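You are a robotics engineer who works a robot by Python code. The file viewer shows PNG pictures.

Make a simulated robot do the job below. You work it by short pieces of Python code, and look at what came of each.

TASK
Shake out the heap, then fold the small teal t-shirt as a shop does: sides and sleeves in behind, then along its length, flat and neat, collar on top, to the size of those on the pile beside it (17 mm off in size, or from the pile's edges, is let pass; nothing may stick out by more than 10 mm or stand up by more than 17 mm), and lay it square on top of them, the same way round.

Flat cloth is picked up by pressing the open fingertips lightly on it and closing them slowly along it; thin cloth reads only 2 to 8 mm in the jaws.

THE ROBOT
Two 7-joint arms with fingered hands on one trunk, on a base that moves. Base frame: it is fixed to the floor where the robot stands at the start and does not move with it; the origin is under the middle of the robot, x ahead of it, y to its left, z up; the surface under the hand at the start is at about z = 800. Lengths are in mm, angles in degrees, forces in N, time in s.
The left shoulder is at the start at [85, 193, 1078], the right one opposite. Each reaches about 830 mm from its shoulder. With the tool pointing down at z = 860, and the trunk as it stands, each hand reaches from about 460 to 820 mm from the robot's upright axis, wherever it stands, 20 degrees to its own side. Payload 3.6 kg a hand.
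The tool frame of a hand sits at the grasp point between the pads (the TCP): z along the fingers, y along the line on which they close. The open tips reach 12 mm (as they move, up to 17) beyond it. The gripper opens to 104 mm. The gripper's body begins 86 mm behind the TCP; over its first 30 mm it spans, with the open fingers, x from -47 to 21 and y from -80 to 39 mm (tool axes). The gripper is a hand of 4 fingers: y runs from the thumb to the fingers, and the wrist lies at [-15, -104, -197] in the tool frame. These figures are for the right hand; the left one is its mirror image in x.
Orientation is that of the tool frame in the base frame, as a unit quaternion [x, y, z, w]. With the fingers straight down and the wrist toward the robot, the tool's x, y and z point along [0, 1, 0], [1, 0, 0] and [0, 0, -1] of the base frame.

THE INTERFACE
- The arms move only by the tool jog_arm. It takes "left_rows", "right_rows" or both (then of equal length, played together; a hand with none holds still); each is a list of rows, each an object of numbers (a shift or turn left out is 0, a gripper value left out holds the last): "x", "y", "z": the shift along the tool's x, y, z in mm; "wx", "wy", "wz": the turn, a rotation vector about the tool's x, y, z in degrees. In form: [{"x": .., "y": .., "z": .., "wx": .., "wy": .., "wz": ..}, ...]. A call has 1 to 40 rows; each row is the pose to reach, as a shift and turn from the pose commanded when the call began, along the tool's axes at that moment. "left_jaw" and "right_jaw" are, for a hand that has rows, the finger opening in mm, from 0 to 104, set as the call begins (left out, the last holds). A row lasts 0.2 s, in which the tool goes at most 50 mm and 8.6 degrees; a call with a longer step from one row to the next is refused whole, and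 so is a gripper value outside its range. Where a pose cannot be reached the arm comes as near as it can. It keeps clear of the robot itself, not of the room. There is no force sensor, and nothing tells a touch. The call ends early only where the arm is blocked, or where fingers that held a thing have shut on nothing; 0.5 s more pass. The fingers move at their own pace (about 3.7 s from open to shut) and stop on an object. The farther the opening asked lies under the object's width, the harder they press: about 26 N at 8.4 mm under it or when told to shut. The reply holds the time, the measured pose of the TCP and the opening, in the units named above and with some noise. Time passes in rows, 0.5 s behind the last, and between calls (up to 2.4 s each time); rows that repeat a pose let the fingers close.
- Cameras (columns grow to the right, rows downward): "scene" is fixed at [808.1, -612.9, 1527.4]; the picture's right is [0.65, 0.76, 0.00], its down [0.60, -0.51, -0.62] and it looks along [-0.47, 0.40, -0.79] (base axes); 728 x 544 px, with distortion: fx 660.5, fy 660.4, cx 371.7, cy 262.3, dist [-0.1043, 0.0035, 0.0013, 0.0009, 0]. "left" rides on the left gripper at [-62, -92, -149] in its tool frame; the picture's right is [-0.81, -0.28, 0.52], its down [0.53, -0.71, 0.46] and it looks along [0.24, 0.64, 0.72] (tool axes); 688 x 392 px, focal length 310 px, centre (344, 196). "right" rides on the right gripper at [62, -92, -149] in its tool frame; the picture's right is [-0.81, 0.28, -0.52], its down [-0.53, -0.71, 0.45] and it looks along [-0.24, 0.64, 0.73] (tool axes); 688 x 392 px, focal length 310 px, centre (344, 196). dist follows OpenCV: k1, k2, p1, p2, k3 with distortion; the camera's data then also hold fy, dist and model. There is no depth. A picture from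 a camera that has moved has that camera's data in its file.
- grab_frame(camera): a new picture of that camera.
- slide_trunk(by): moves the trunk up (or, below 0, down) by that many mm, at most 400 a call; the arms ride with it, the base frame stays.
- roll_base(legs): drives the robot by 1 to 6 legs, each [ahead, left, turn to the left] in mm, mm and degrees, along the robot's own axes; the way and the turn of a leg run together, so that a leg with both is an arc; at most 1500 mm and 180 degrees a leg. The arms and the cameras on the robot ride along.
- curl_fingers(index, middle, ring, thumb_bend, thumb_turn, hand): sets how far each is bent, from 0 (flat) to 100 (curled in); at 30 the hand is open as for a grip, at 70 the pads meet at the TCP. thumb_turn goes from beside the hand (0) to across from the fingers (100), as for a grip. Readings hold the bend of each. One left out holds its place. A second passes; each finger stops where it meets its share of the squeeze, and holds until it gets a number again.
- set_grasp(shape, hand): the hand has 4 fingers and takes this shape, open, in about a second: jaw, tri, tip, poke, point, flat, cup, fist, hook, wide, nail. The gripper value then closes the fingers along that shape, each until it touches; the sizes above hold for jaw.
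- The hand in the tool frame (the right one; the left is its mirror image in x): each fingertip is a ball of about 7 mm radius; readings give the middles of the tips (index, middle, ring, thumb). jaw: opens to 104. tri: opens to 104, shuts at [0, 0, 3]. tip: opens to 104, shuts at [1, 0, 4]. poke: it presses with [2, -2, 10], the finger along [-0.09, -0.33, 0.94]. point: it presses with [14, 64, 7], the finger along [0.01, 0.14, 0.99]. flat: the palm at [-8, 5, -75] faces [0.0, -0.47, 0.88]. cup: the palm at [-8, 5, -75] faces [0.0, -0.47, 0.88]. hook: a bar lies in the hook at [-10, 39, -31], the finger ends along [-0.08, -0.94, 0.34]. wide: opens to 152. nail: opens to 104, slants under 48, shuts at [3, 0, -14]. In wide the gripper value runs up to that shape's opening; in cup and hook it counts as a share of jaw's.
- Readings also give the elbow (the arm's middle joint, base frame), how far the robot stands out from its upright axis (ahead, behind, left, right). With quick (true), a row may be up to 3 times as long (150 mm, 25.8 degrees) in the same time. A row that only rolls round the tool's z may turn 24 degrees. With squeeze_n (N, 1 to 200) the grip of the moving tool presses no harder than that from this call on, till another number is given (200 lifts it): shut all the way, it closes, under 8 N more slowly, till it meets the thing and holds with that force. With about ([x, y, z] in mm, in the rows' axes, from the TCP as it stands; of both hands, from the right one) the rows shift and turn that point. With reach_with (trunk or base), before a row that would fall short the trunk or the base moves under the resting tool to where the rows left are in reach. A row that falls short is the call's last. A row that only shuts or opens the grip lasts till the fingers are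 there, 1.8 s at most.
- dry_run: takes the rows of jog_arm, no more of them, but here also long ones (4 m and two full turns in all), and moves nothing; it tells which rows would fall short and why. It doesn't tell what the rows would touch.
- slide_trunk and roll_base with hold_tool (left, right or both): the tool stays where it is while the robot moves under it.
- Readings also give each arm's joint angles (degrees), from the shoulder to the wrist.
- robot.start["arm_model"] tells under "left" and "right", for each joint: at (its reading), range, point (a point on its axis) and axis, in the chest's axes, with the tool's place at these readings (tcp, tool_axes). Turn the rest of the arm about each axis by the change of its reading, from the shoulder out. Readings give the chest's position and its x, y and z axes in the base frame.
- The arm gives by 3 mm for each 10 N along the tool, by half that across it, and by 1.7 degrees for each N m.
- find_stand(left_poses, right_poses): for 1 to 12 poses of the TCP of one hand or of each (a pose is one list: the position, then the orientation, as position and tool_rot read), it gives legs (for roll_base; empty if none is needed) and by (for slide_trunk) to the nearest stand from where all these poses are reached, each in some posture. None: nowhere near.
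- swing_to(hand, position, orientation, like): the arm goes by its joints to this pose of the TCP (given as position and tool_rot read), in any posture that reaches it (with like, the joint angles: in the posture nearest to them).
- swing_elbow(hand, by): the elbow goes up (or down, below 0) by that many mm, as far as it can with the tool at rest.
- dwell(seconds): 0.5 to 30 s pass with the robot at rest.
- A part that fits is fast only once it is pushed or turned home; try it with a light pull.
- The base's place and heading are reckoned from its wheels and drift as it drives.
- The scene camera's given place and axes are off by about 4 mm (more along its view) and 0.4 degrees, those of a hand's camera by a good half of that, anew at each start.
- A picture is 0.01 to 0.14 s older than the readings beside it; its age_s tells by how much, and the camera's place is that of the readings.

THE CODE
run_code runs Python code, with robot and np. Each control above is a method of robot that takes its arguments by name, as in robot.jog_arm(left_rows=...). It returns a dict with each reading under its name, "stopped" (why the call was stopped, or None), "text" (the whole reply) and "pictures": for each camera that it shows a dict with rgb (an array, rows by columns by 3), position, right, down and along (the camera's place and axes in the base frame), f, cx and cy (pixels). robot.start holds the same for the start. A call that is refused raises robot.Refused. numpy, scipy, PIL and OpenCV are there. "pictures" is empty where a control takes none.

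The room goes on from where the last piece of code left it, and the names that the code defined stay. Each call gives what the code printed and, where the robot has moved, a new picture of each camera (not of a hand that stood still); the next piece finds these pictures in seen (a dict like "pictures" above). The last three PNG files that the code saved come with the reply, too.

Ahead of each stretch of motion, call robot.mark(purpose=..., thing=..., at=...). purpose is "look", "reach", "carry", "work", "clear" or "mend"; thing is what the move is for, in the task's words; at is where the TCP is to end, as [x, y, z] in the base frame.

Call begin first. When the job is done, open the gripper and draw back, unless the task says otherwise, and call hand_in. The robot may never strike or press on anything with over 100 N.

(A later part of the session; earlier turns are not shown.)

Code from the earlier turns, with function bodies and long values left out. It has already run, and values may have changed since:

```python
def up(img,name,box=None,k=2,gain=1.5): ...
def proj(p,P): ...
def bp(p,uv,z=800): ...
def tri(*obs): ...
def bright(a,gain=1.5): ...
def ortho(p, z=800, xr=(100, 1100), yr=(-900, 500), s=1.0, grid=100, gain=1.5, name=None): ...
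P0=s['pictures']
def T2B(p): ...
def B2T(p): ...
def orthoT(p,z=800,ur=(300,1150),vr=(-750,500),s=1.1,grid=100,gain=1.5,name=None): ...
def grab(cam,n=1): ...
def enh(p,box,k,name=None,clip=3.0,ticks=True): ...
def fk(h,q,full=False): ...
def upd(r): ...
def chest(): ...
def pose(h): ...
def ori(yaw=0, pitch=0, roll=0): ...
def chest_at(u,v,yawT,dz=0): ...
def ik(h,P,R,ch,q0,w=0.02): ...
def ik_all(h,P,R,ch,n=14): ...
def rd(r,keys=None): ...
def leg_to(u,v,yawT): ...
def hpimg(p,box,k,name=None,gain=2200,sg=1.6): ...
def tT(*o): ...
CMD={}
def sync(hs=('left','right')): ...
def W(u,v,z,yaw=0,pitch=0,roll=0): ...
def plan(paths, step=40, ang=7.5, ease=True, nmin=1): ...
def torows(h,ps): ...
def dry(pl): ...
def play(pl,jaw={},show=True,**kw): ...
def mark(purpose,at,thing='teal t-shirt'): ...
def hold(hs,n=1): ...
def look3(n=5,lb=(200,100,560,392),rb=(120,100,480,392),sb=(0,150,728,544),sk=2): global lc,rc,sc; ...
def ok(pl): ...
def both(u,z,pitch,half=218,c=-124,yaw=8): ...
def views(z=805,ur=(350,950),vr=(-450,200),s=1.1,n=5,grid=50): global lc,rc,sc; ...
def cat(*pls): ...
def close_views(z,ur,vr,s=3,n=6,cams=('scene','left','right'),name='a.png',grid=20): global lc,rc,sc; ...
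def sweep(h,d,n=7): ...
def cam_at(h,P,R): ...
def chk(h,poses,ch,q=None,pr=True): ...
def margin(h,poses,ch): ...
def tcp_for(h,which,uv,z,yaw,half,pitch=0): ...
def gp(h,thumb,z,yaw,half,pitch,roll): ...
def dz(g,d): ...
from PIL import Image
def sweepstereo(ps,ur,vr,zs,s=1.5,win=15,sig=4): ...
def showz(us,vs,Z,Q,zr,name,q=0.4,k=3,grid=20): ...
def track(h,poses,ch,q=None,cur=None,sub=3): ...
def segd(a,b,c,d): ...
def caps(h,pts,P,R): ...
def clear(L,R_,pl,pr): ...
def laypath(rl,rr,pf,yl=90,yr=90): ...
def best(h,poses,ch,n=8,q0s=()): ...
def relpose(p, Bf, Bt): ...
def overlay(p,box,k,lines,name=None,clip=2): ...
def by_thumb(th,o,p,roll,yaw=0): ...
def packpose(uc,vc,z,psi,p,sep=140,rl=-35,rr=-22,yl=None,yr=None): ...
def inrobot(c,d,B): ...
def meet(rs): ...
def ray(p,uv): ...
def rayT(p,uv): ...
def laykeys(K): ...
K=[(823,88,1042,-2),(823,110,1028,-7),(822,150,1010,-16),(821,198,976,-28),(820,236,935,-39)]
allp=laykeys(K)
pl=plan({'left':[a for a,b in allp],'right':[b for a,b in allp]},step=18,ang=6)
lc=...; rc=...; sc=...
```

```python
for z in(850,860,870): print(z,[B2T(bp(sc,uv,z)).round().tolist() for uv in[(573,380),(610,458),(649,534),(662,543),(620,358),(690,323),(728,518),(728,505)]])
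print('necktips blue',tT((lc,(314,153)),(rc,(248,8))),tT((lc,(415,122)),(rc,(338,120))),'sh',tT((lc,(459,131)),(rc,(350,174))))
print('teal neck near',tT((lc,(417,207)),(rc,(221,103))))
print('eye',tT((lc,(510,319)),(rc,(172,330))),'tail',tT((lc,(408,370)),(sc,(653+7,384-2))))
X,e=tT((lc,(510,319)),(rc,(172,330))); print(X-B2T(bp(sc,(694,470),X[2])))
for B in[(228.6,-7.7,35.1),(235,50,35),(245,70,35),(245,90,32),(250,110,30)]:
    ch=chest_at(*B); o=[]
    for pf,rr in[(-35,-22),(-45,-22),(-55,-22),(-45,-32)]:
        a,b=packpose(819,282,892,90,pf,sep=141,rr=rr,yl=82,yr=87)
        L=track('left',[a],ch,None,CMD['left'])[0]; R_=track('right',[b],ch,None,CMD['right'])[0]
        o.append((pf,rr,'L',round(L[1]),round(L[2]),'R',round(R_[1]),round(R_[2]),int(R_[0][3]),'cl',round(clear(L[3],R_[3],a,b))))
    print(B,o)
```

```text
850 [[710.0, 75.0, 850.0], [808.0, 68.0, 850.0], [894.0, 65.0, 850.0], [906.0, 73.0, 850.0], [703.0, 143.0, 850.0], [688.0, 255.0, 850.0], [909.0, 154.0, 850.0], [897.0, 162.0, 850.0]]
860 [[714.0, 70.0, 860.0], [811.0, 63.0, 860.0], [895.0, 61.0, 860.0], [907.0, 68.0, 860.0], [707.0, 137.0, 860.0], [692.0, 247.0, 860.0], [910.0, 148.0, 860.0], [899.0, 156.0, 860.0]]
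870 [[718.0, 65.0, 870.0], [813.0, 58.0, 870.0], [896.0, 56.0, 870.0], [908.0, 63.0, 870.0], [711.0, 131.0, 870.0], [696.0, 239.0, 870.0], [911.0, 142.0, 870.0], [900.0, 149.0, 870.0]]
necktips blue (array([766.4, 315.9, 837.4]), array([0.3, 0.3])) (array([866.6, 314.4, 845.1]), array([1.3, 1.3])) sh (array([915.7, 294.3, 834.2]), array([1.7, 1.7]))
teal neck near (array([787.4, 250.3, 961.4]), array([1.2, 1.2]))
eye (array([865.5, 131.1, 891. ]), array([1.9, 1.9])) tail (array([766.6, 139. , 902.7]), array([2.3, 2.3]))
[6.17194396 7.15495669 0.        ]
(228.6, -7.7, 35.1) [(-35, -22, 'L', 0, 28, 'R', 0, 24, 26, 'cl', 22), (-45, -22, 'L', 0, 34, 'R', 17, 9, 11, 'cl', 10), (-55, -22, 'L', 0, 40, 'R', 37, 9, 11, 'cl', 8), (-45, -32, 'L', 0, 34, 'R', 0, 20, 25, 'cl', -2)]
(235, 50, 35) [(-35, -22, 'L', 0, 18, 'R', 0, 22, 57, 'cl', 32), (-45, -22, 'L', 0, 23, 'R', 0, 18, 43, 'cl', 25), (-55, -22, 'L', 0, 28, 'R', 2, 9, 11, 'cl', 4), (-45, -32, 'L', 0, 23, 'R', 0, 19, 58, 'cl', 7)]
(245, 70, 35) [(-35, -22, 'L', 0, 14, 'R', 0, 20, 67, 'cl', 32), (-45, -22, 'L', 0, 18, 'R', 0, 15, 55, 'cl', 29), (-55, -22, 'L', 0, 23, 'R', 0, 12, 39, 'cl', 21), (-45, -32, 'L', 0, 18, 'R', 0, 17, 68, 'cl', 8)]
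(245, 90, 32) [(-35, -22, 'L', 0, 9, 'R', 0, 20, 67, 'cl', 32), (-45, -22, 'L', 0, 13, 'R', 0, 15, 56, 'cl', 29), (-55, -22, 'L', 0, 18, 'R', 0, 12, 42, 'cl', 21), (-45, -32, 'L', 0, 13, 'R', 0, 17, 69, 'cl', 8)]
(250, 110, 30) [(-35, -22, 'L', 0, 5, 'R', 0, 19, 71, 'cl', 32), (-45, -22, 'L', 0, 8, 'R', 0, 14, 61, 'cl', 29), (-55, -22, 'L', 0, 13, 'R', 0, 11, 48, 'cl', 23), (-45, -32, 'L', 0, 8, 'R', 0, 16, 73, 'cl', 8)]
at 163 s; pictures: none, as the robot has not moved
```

```python
keep=dict(CMD)
mark('carry',T2B([890,276,893]))
r=robot.roll_base(legs=[leg_to(240,55,35)],hold_tool='both'); upd(r); rd(r); sync()
allp=laykeys([(821,260,910,-45),(821,276,894,-48)])
pl=plan({'left':[a for a,b in allp],'right':[b for a,b in allp]},step=12,ang=5)
if ok(pl):
    r=play(pl)
sc=grab('scene',6); lc=grab('left',5); rc=grab('right',5)
Image.fromarray(np.vstack([enh(lc,(0,0,688,392),2,clip=2),enh(rc,(0,0,688,392),2,clip=2)])).save('b.png'); enh(sc,(540,300,728,544),5,'a.png',clip=2.0)
```

```text
t 165.3 stopped None
left T [749.6 238.1 935.2] ypr [ 81.8 -39.  -35. ] open 0.0 q [130.  13. -89. 100.  74. -74. 158.] elb [ 424.  477. 1111.]
right T [890.6 238.2 935.4] ypr [ 87.1 -39.  -21.8] open 0.0 q [ 120.   27.  -70.   67.   63. -101.  -32.] elb [ 725.   21. 1073.]
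base T [235.4  57.7] 35.4 chest [ 295.   97. 1090.] [0.8103, 0.1844, -0.5563]
dry 6 rows: every row is in reach
t 166.9 stopped None
left T [750.2 275.8 894.3] ypr [ 82.6 -48.  -34.5] open 0.0 q [122.  20. -88.  97.  77. -66. 150.] elb [ 397.  504. 1069.]
right T [891.4 275.6 894.1] ypr [ 87.3 -48.  -21.8] open 0.0 q [120.  12. -75.  45.  58. -99. -38.] elb [ 695.   97. 1068.]
base T [235.3  57.5] 35.4 chest [ 295.   97. 1090.] [0.8104, 0.1845, -0.556]
NOTE ["left joints allow a turn about the tool's z of: [360.0, -90.0]", "right joints allow a turn about the tool's z of: [30.0, -10.0]"]
at 167 s; pictures: scene, right, left, b.png, a.png
```

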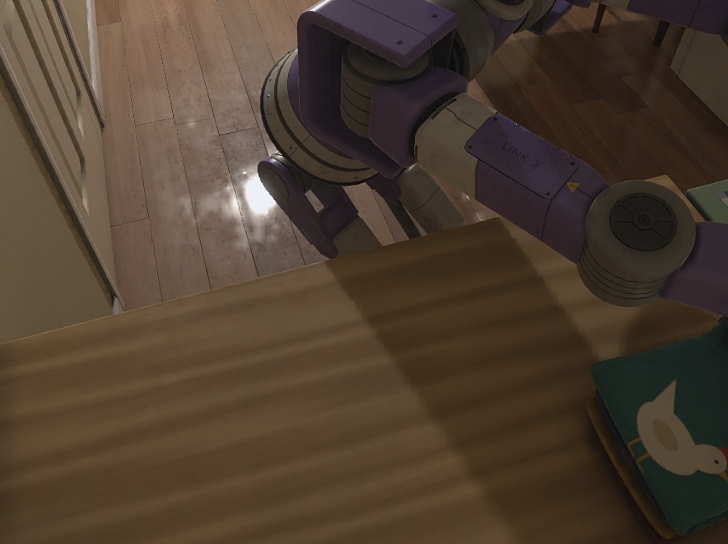

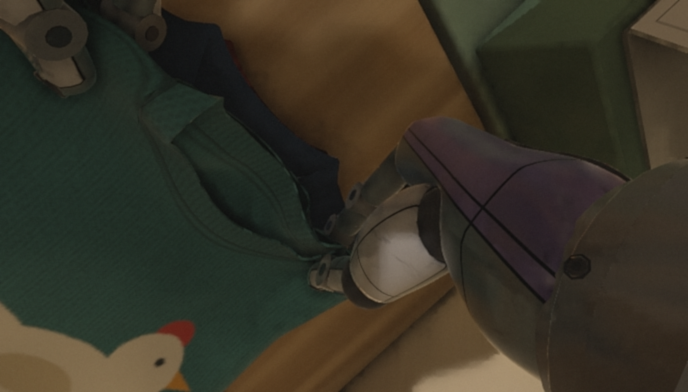

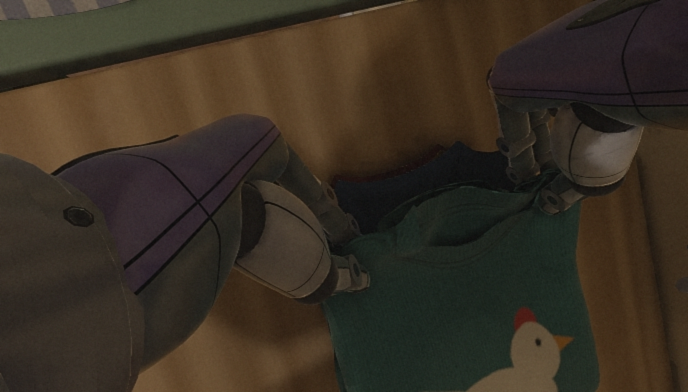

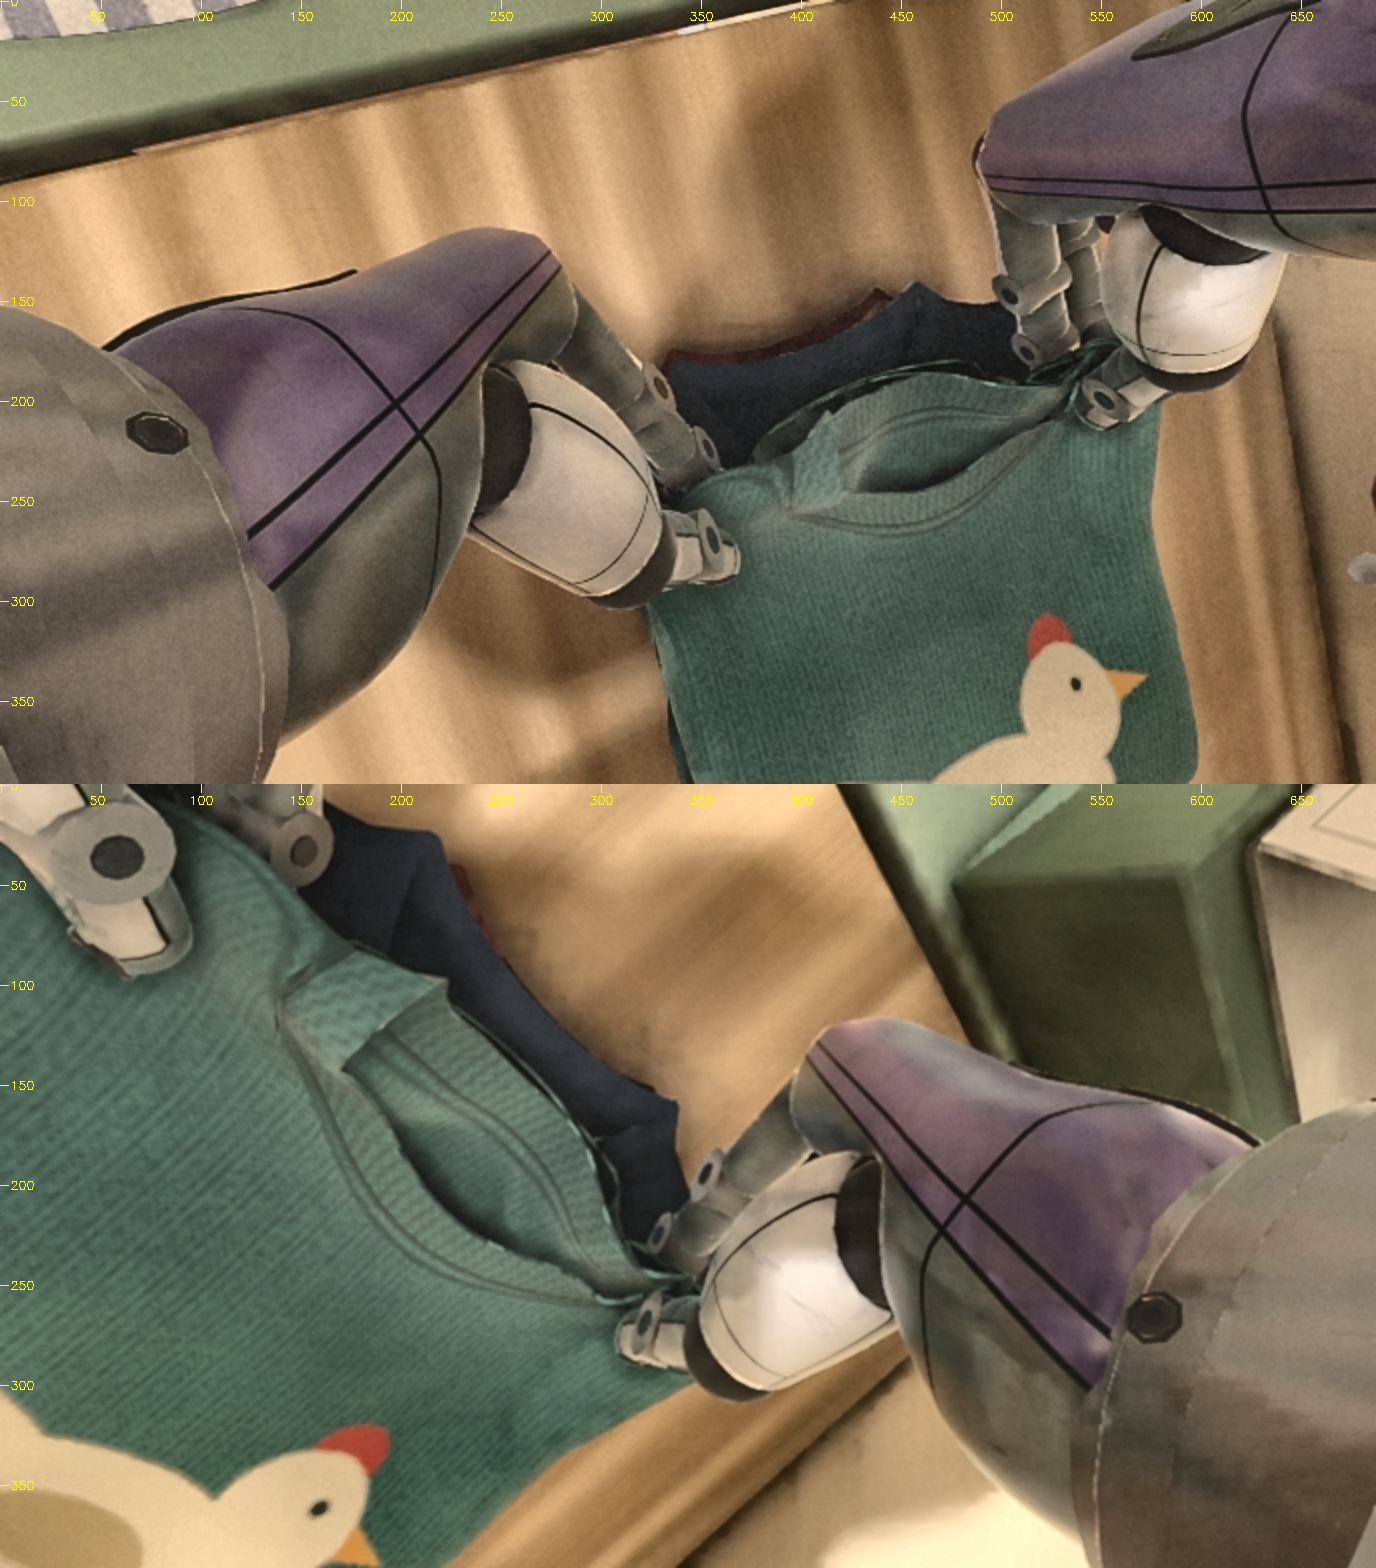

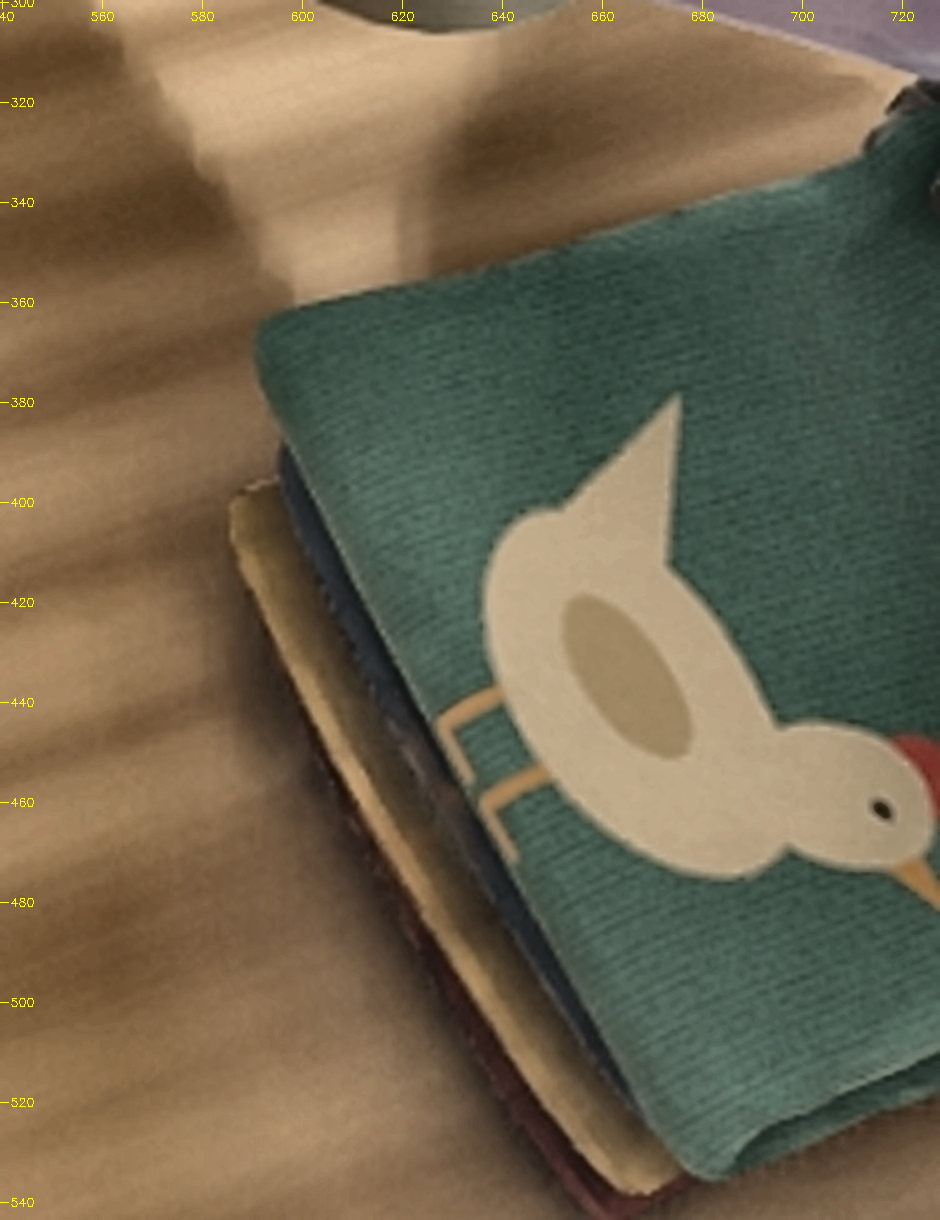

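```python
for z in(860,868,876,884): print(z,[B2T(bp(sc,uv,z)).round().tolist()[:2] for uv in[(591,368),(597,361),(620,430),(645,480),(672,527),(682,535),(640,352),(680,341),(712,331),(728,517)]])
print('blue scene',[B2T(bp(P0['scene'],uv,850)).round().tolist()[:2] for uv in[(595,391),(615,435),(640,480),(668,522),(678,529),(728,507)]])
X,e=tT((lc,(537,342)),(rc,(159,362))); print('eye',X,e,X-B2T(bp(sc,(716,461),X[2])))
print('blue tips',tT((lc,(458,141)),(rc,(337,159))),B2T(bp(rc,(218,25),840)).round(),B2T(bp(lc,(332,180),840)).round())
print('teal neck near',tT((lc,(417,206)),(rc,(222,97))),'front neck',tT((lc,(421,245)),(rc,(171,143))))
Image.fromarray(np.hstack([orthoT(p,z=872,ur=(680,950),vr=(50,350),s=1.9,grid=20,gain=2.6) for p in (sc,lc,rc)])).save('a.png')
```

```text
860 [[707.0, 97.0], [701.0, 109.0], [786.0, 90.0], [845.0, 86.0], [897.0, 87.0], [908.0, 92.0], [707.0, 164.0], [710.0, 220.0], [711.0, 267.0], [909.0, 148.0]]
868 [[710.0, 93.0], [705.0, 104.0], [788.0, 86.0], [846.0, 82.0], [898.0, 83.0], [909.0, 88.0], [711.0, 159.0], [713.0, 214.0], [714.0, 261.0], [910.0, 143.0]]
876 [[714.0, 89.0], [708.0, 100.0], [791.0, 81.0], [848.0, 78.0], [899.0, 78.0], [909.0, 84.0], [714.0, 154.0], [717.0, 208.0], [718.0, 254.0], [911.0, 139.0]]
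884 [[717.0, 85.0], [711.0, 96.0], [793.0, 77.0], [849.0, 74.0], [900.0, 74.0], [910.0, 79.0], [717.0, 149.0], [720.0, 203.0], [721.0, 248.0], [912.0, 134.0]]
blue scene [[731.0, 92.0], [786.0, 87.0], [841.0, 86.0], [890.0, 91.0], [900.0, 97.0], [899.0, 161.0]]
eye [864.2 161.8 889.9] [1.6 1.6] [5.18465946 9.49338516 0.        ]
blue tips (array([868.5, 314.4, 843.8]), array([1.4, 1.4])) [765. 313. 840.] [763. 316. 840.]
teal neck near (array([787.8, 295.1, 919.3]), array([1.1, 1.1])) front neck (array([787.9, 269.7, 910.7]), array([2.3, 2.3]))
at 167 s; pictures: a.png
```

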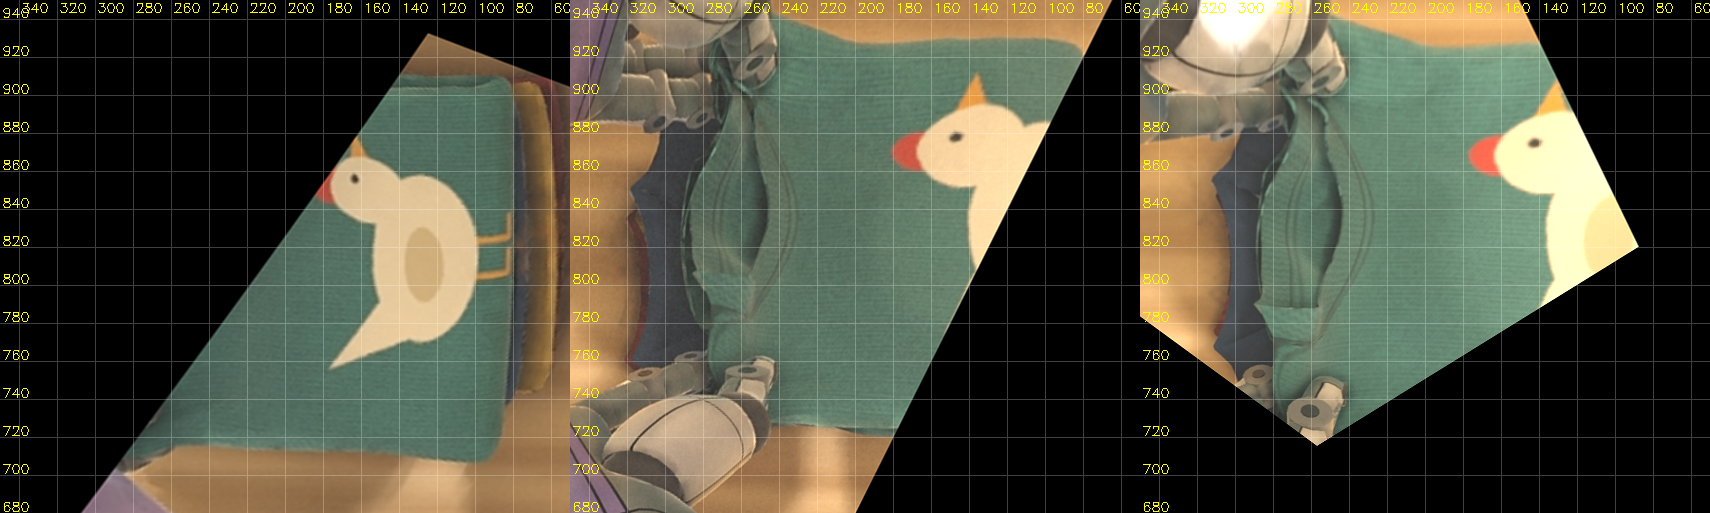

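```python
K=[(821,258,915,-43),(821,232,955,-32),(820,200,1000,-18),(819,172,1045,-6),(818,162,1085,0)]
allp=[packpose(u,v,z,90-1.5*i,p,sep=140,yl=82-2*i,yr=87-2*i) for i,(u,v,z,p) in enumerate(K)]
pl=plan({'left':[a for a,b in allp],'right':[b for a,b in allp]},step=22,ang=6)
B1=(-170,-25,19)
if ok(pl):
    mark('mend',T2B([392,-200,828]))
    r=play(pl)
    if not r['stopped']:
        r=robot.roll_base(legs=[leg_to(*B1)]); upd(r); sync(); rd(r)
```

```text
dry 12 rows: every row is in reach
t 172.6 stopped None
left T [ 748.5  168.7 1085.1] ypr [ 73.9   0.3 -35. ] open 0.0 q [155.  -8. -88.  92.  73. -96. 149.] elb [ 451.  351. 1240.]
right T [ 887.3  154.3 1085.1] ypr [ 78.9   0.2 -21.9] open 0.0 q [119.  55. -45.  95.  76. -91. -18.] elb [ 721. -138. 1084.]
base T [235.3  57.5] 35.4 chest [ 295.   96. 1090.] [0.8103, 0.1846, -0.5562]
NOTE ["left joints allow a turn about the tool's z of: [360.0, -40.0]", "right joints allow a turn about the tool's z of: [80.0, -90.0]"]
t 175.5 stopped None
left T [ 345.8  -62.6 1085. ] ypr [ 57.3   0.3 -35. ] open 0.0 q [155.  -8. -88.  92.  73. -96. 149.] elb [ 114.  198. 1240.]
right T [ 474.8 -116.3 1085.5] ypr [ 62.3   0.1 -21.8] open 0.0 q [119.  55. -45.  95.  77. -91. -18.] elb [ 232. -348. 1084.]
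base T [-176.   -22.4] 18.8 chest [-1.09e+02 -1.00e+00  1.09e+03] [0.8294, -0.0558, -0.5559]
at 176 s; pictures: scene, right, left
```

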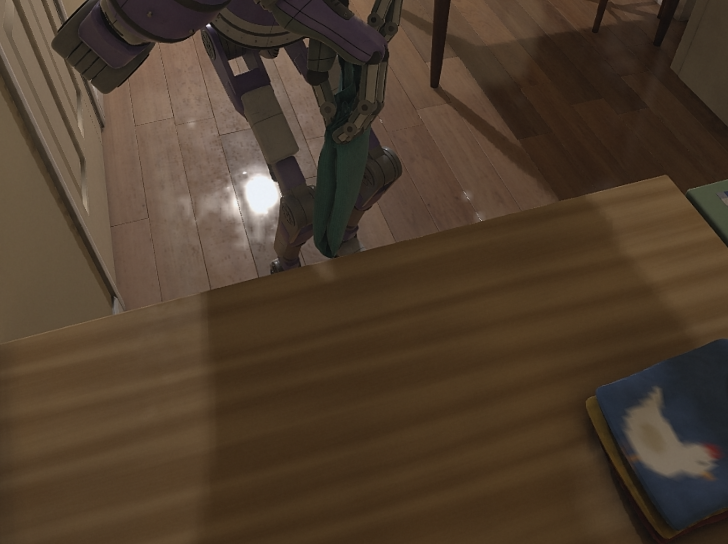

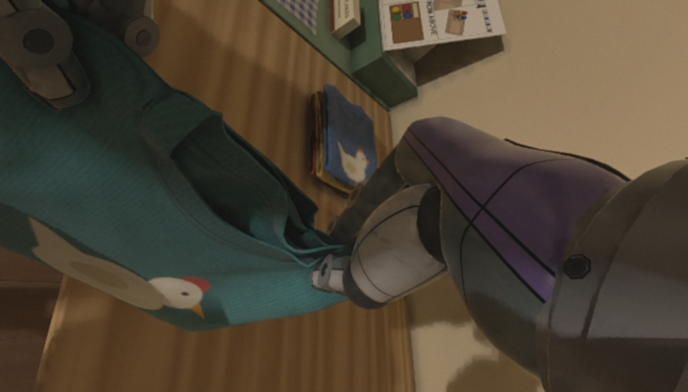

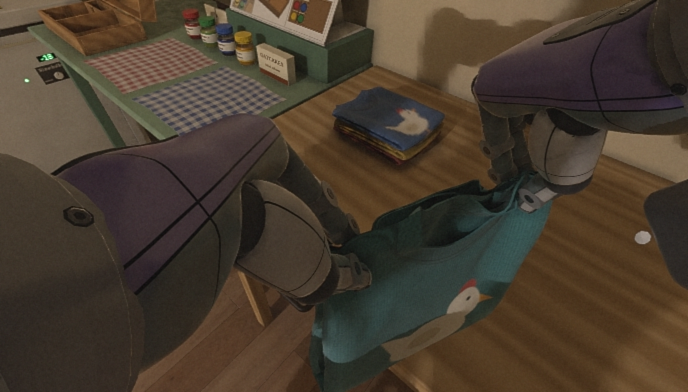

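```python
cL,cR=B2T(CMD['left'][0]),B2T(CMD['right'][0]); c0=(cL+cR)[:2]/2; d=cL-cR; psi0=np.degrees(np.arctan2(-d[0],d[1])); print(c0,psi0)
c1=np.array([505,-135])
allp=[packpose(*(c0+(c1-c0)*k),1085-35*k,psi0*(1-k),6*k,rr=-22+5*k,yl=(psi0-10)*(1-k),yr=(psi0-5)*(1-k)) for k in(.25,.5,.75,1)]
allp+=[packpose(u,-135,z,0,p,sep=140,rr=rr) for u,z,p,rr in[(560,1018,18,-15),(572,988,27,-14),(535,972,34,-13),(480,942,43,-12),(432,894,53,-12),(402,848,61,-12),(392,826,64,-12)]]
pl=plan({'left':[a for a,b in allp],'right':[b for a,b in allp]},step=26,ang=7)
if ok(pl):
    r=play(pl)
    sc=grab('scene',4); lc=grab('left',5); rc=grab('right',5)
    Image.fromarray(np.vstack([enh(lc,(0,0,688,392),2,clip=2),enh(rc,(0,0,688,392),2,clip=2)])).save('b.png'); orthoT(sc,z=822,ur=(330,630),vr=(-280,0),s=3,grid=20,gain=2.6,name='a.png')
```

```text
[410.30854837 -89.44263598] 67.3916587074465
dry 24 rows: every row is in reach
t 181.0 stopped None
left T [392.1 -64.7 825.2] ypr [  0.2  63.7 -35.3] open 0.0 q [ 43.  -9. -35.  87. -65.  12.  80.] elb [-67. 147. 782.]
right T [ 391.9 -204.7  826.1] ypr [ -0.1  64.1 -12. ] open 0.0 q [ 58.  69. -76. 124. -58. -96. 108.] elb [ 116. -426.  958.]
base T [-176.3  -22.5] 18.8 chest [-1.100e+02 -1.000e+00  1.091e+03] [0.8297, -0.0559, -0.5555]
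NOTE ["left joints allow a turn about the tool's z of: [280.0, -50.0]", "right joints allow a turn about the tool's z of: [210.0, -100.0]"]
at 181 s; pictures: scene, right, left, b.png, a.png
```

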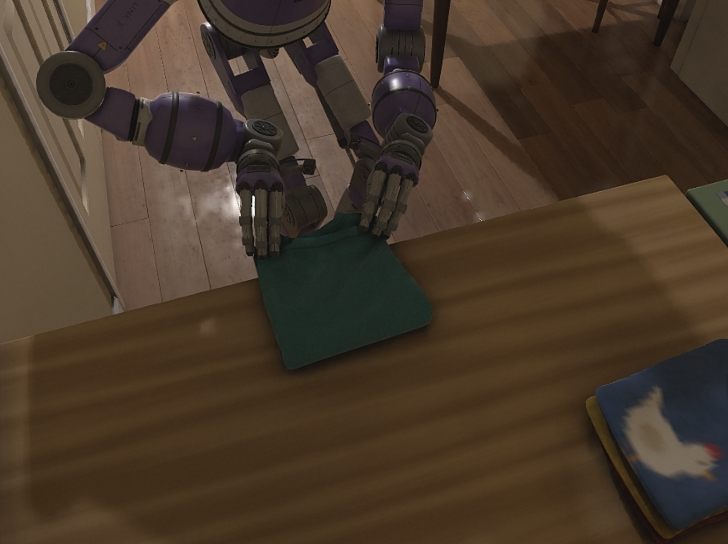

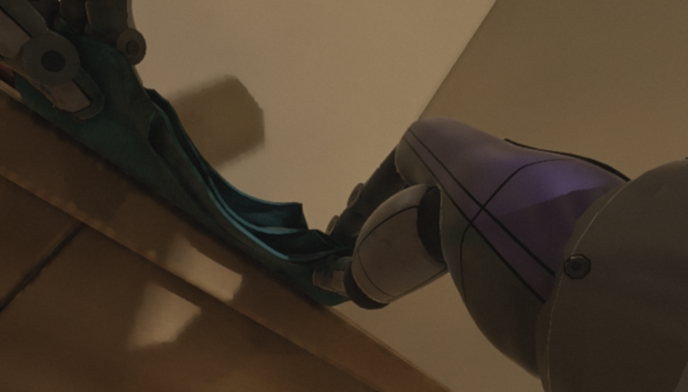

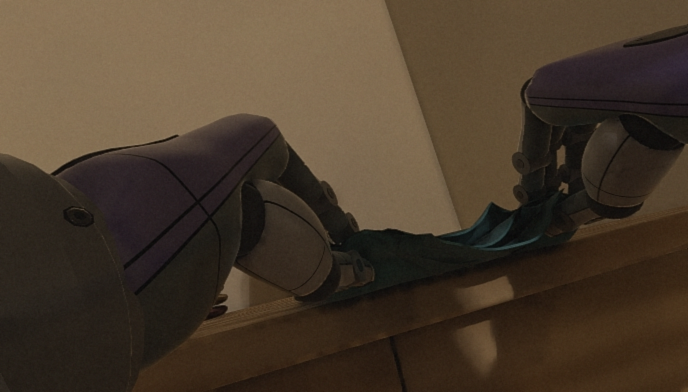

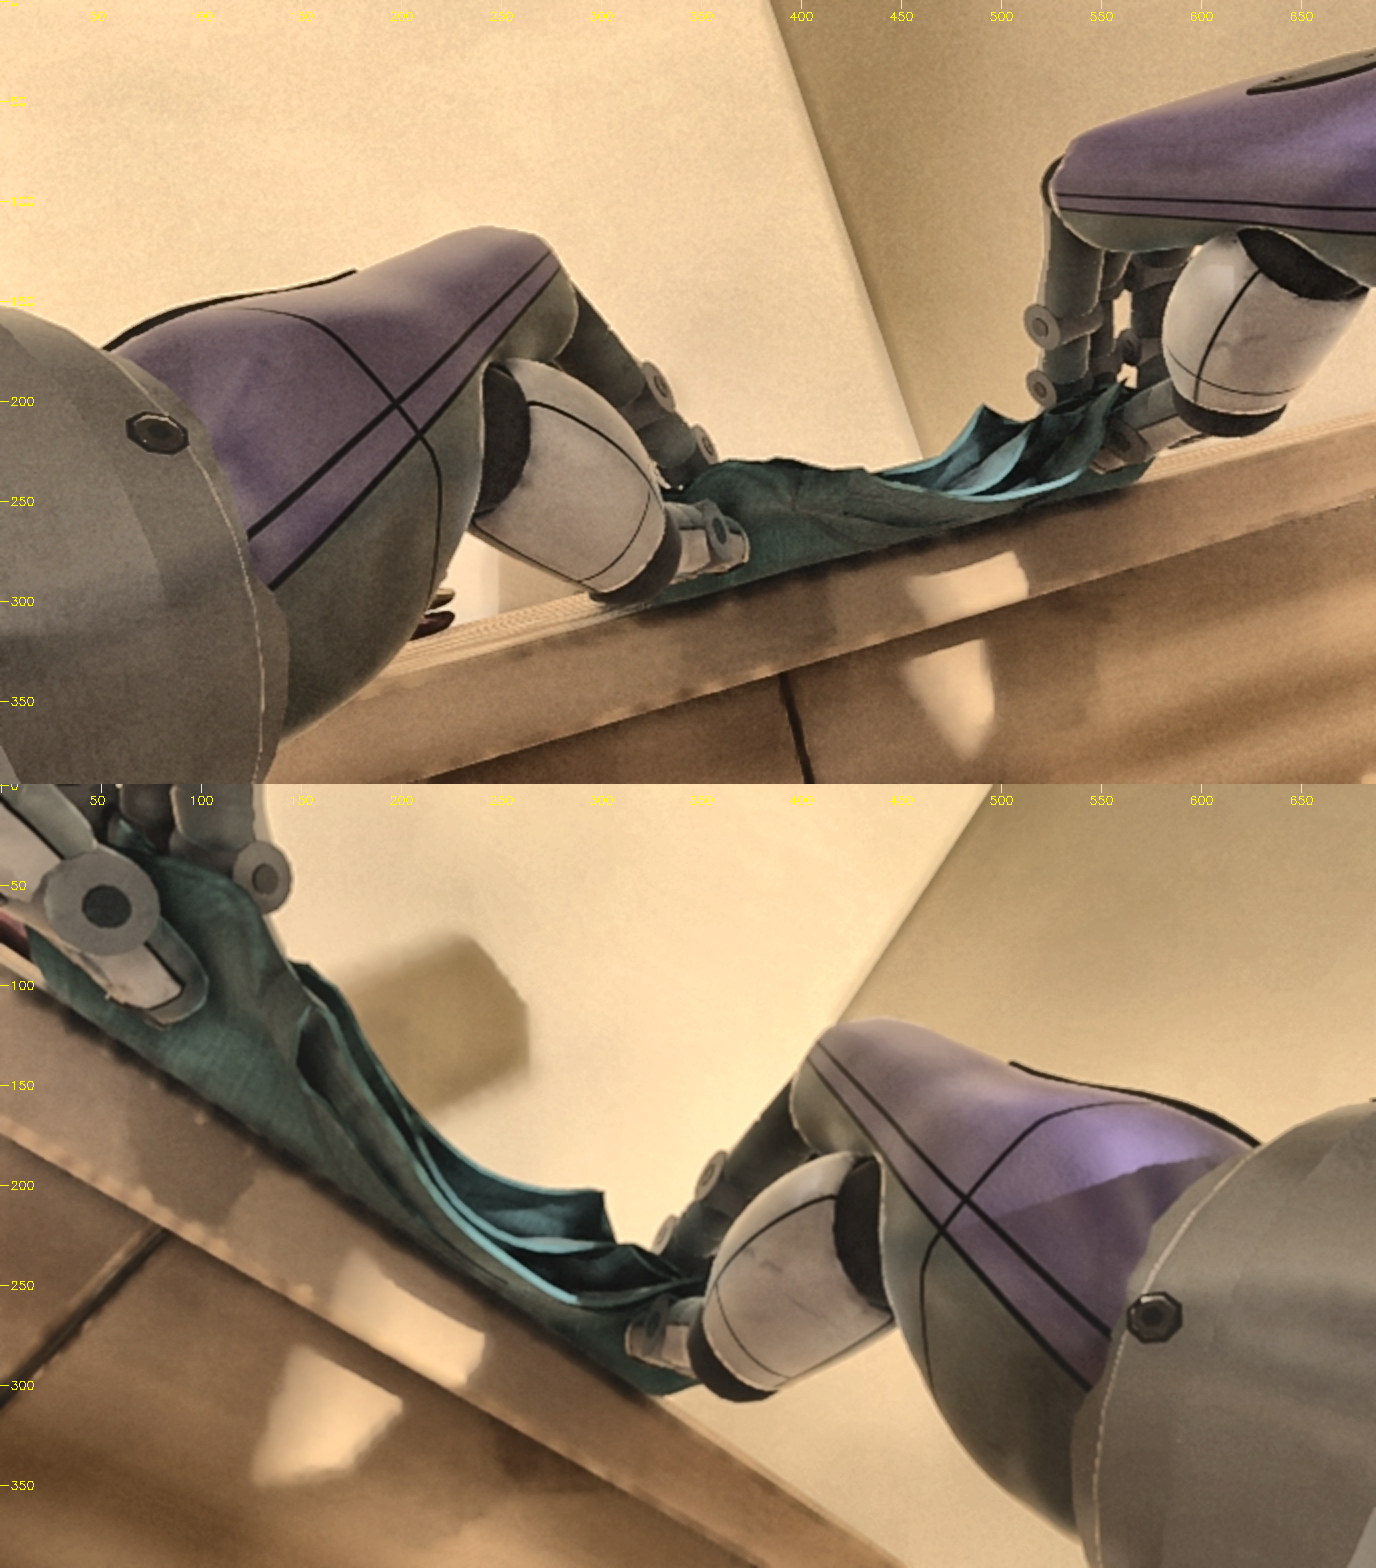

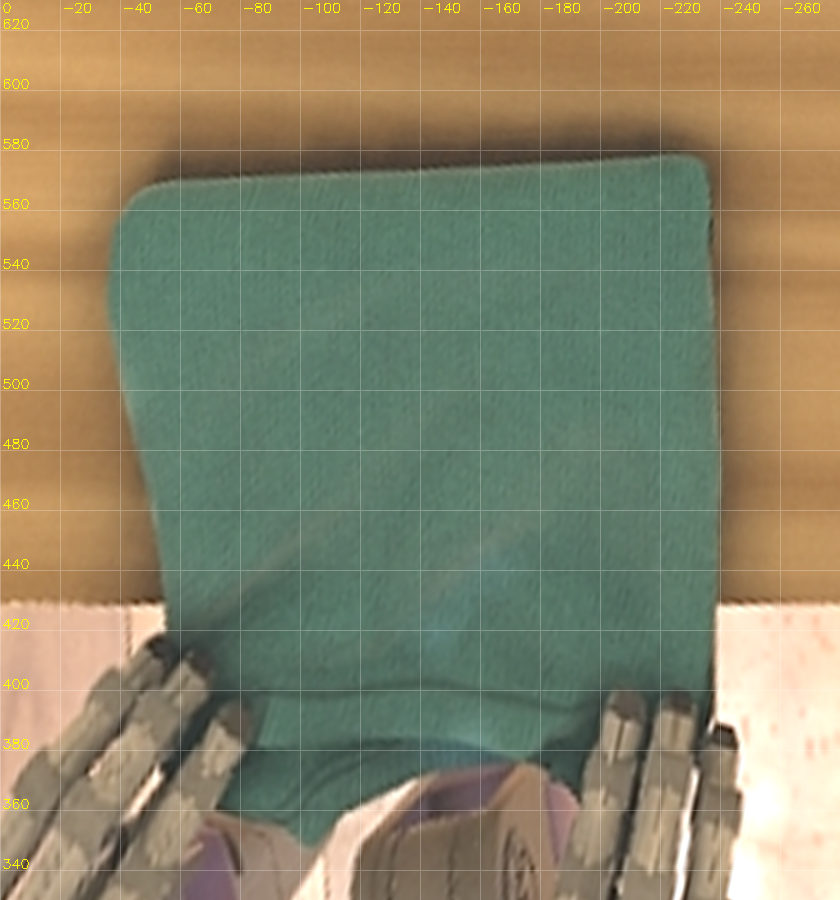

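```python
p1=plan({'left':[W(384,-64,816,0,64,-35)],'right':[W(384,-205,817,0,64,-12)]},step=3,ease=False)
p2=plan({'left':[W(358,-58,814,0,66,-30),W(338,-58,822,0,68,-25)],'right':[W(358,-205,815,0,66,-10),W(338,-205,822,0,68,-6)]},step=11)
pl=cat(p1,p2)
if ok(pl):
    mark('mend',pl['right'][-1][0])
    r=play(pl,jaw={'left':40,'right':40})
    sc=grab('scene',4); lc=grab('left',6); rc=grab('right',6)
    enh(lc,(300,130,640,360),4,'b.png',clip=2.5); enh(rc,(20,40,380,340),4,'c.png',clip=2.5); orthoT(sc,z=822,ur=(330,630),vr=(-280,0),s=3,grid=20,gain=2.6,name='a.png')
```

```text
dry 12 rows: every row is in reach
t 183.9 stopped None
left T [338.1 -58.1 822.2] ypr [  0.2  68.  -25.5] open 40.2 q [ 28. -10. -36.  98. -46.  10.  46.] elb [-138.  120.  773.]
right T [ 337.6 -205.3  822.4] ypr [ 0.5 67.9 -6.4] open 40.6 q [  51.   72.  -81.  128.  -71. -101.  115.] elb [  98. -439.  963.]
base T [-176.3  -22.5] 18.8 chest [-1.09e+02 -1.00e+00  1.09e+03] [0.829, -0.0559, -0.5564]
NOTE ["left joints allow a turn about the tool's z of: [170.0, 0.0]", "right joints allow a turn about the tool's z of: [200.0, -260.0]"]
at 184 s; pictures: scene, right, left, b.png, c.png, a.png
```

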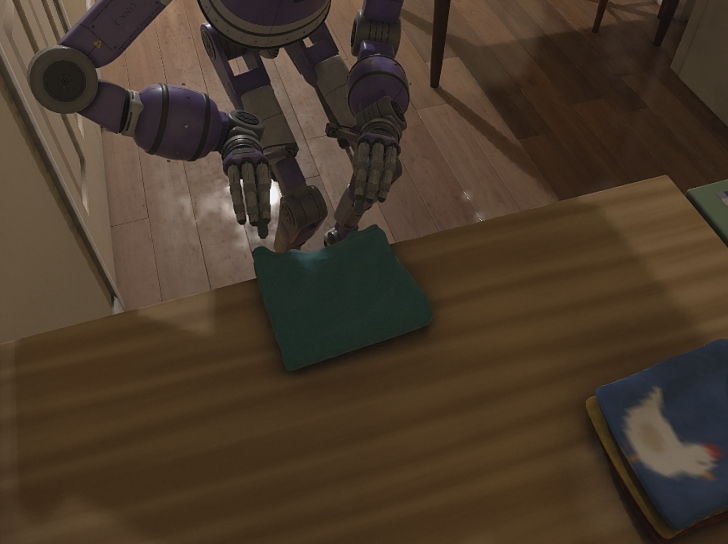

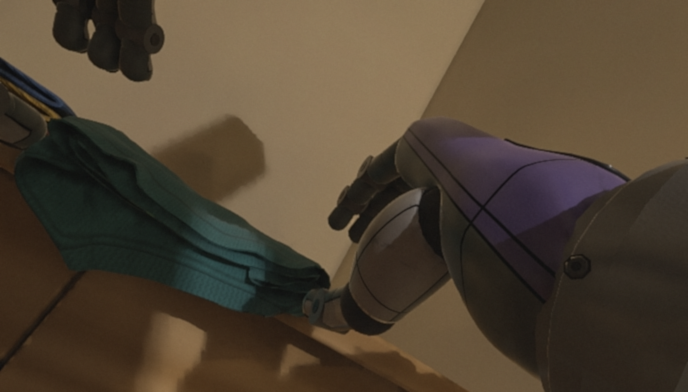

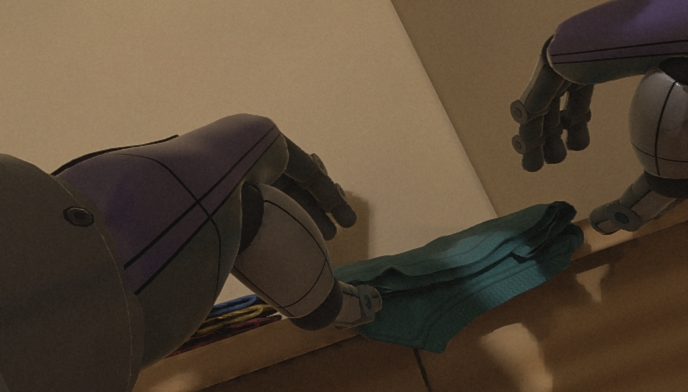

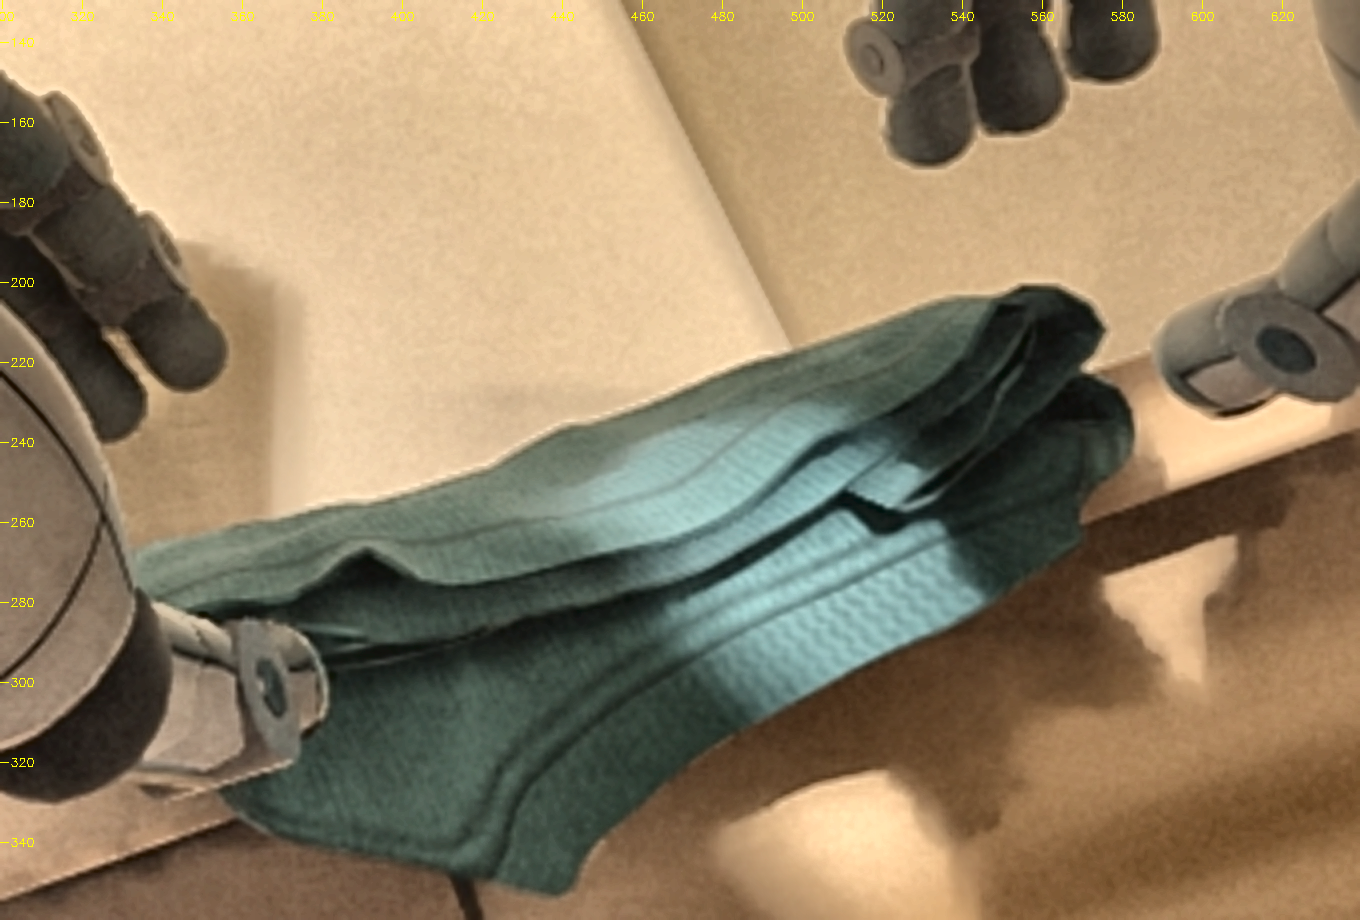

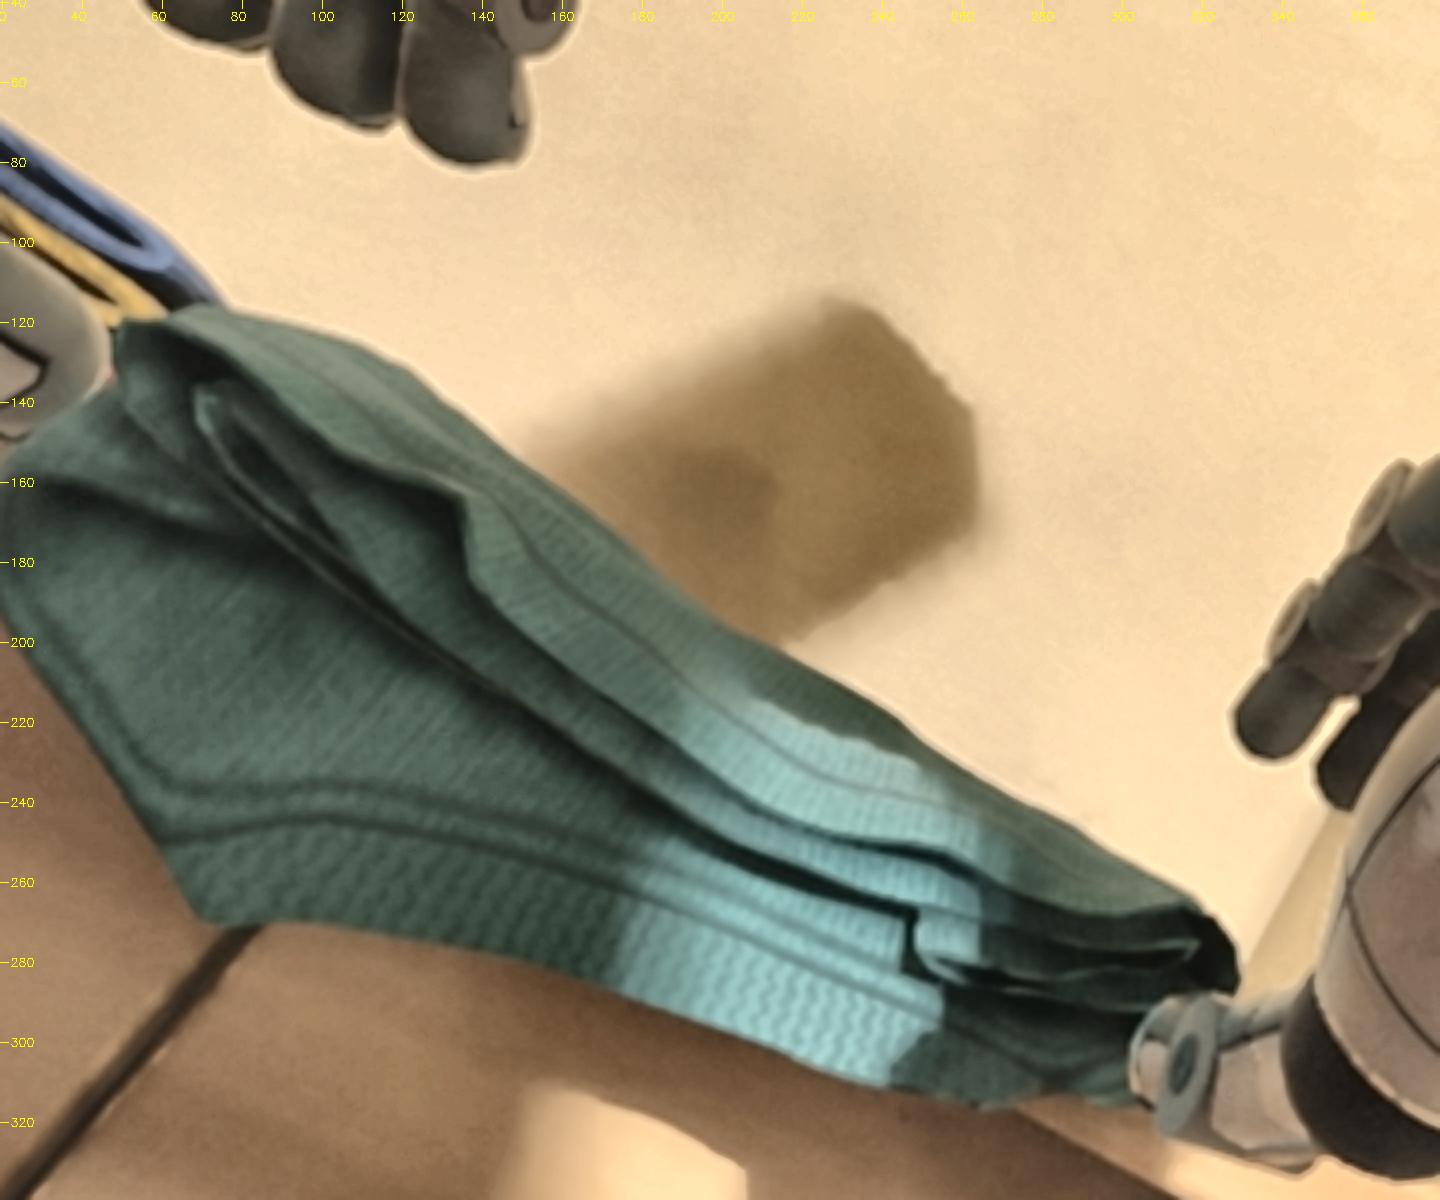

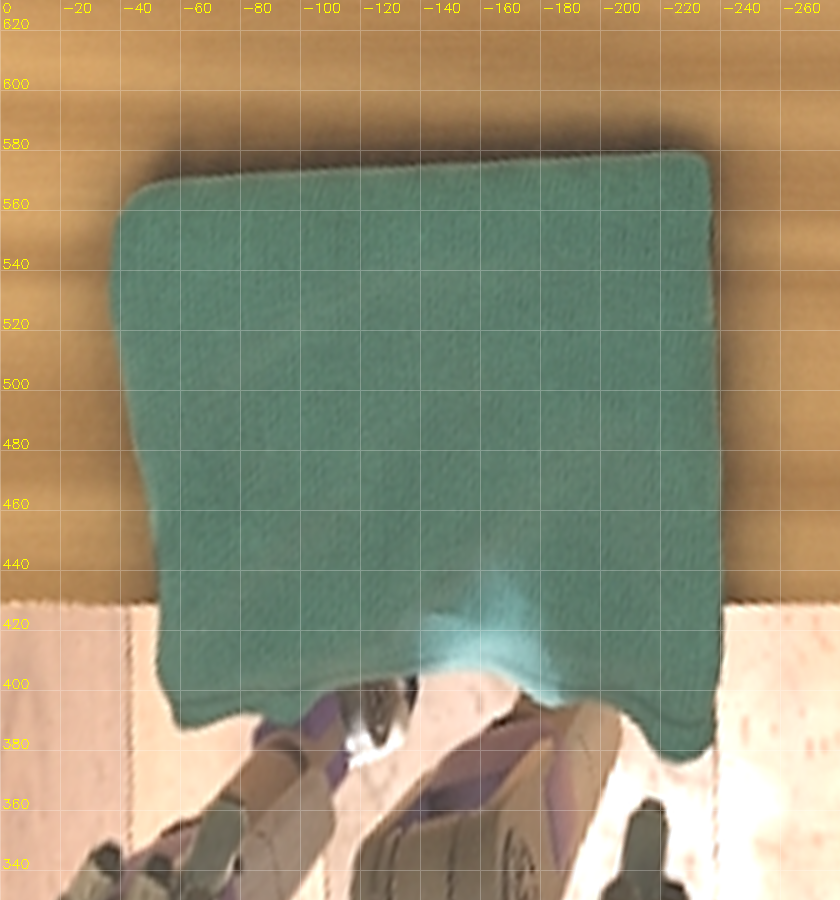

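```python
for nm,l,r_ in[('hemR outer',(575,212),(329,285)),('hemR top',(553,202),(315,266)),('flapR',(524,257),(256,283)),('neckR',(569,265),(264,316)),('kinkL',(391,266),(135,163)),('neckL',(440,352),(70,269)),('seamL',(422,348),(60,249)),('shL',(356,328),(20,175)),('inner loop R',(555,207),(317,276))]:
    print(nm,tT((lc,l),(rc,r_)))
def onu(p,uv,u):
    c,d=rayT(p,uv); return (c+d*(u-c[0])/d[0]).round()
print('rc hemL corner top',onu(rc,(52,120),372),'bottom',onu(rc,(55,143),372),'lower layer',onu(rc,(85,172),372),onu(rc,(120,198),372),'sh flap edge',onu(rc,(33,159),368),onu(rc,(78,173),390))
print('lc hemR lower layer',onu(lc,(545,240),365),onu(lc,(562,225),365),'shR top',onu(lc,(572,224),368),'shR outer',onu(lc,(582,235),368),'shR low',onu(lc,(572,250),365))
print('scene hemL',B2T(bp(sc,(377,225),800)).round(),'hemR',B2T(bp(sc,(258,247),808)).round())
```

```text
hemR outer (array([ 360.3, -218.3,  806.1]), array([0.3, 0.3]))
hemR top (array([ 350.2, -199.4,  813.1]), array([2.6, 2.6]))
flapR (array([ 380.5, -181.9,  786.3]), array([1.6, 1.6]))
neckR (array([ 348.2, -187.2,  774.8]), array([1.7, 1.7]))
kinkL (array([370.7, -86.7, 808.3]), array([1.6, 1.6]))
neckL (array([367.8, -97.3, 750. ]), array([1.4, 1.4]))
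seamL (array([370.3, -87.9, 755.1]), array([1.3, 1.3]))
shL (array([377.8, -51.8, 776.3]), array([3., 3.]))
inner loop R (array([ 364.6, -210. ,  810.4]), array([3., 3.]))
rc hemL corner top [372. -46. 803.] bottom [372. -54. 794.] lower layer [372. -72. 790.] [372. -92. 787.] sh flap edge [368. -54. 783.] [390. -65. 787.]
lc hemR lower layer [ 365. -192.  795.] [ 365. -209.  800.] shR top [ 368. -218.  799.] shR outer [ 368. -220.  790.] shR low [ 365. -206.  783.]
scene hemL [372. -51. 800.] hemR [ 365. -227.  808.]
at 184 s; pictures: none, as the robot has not moved
```

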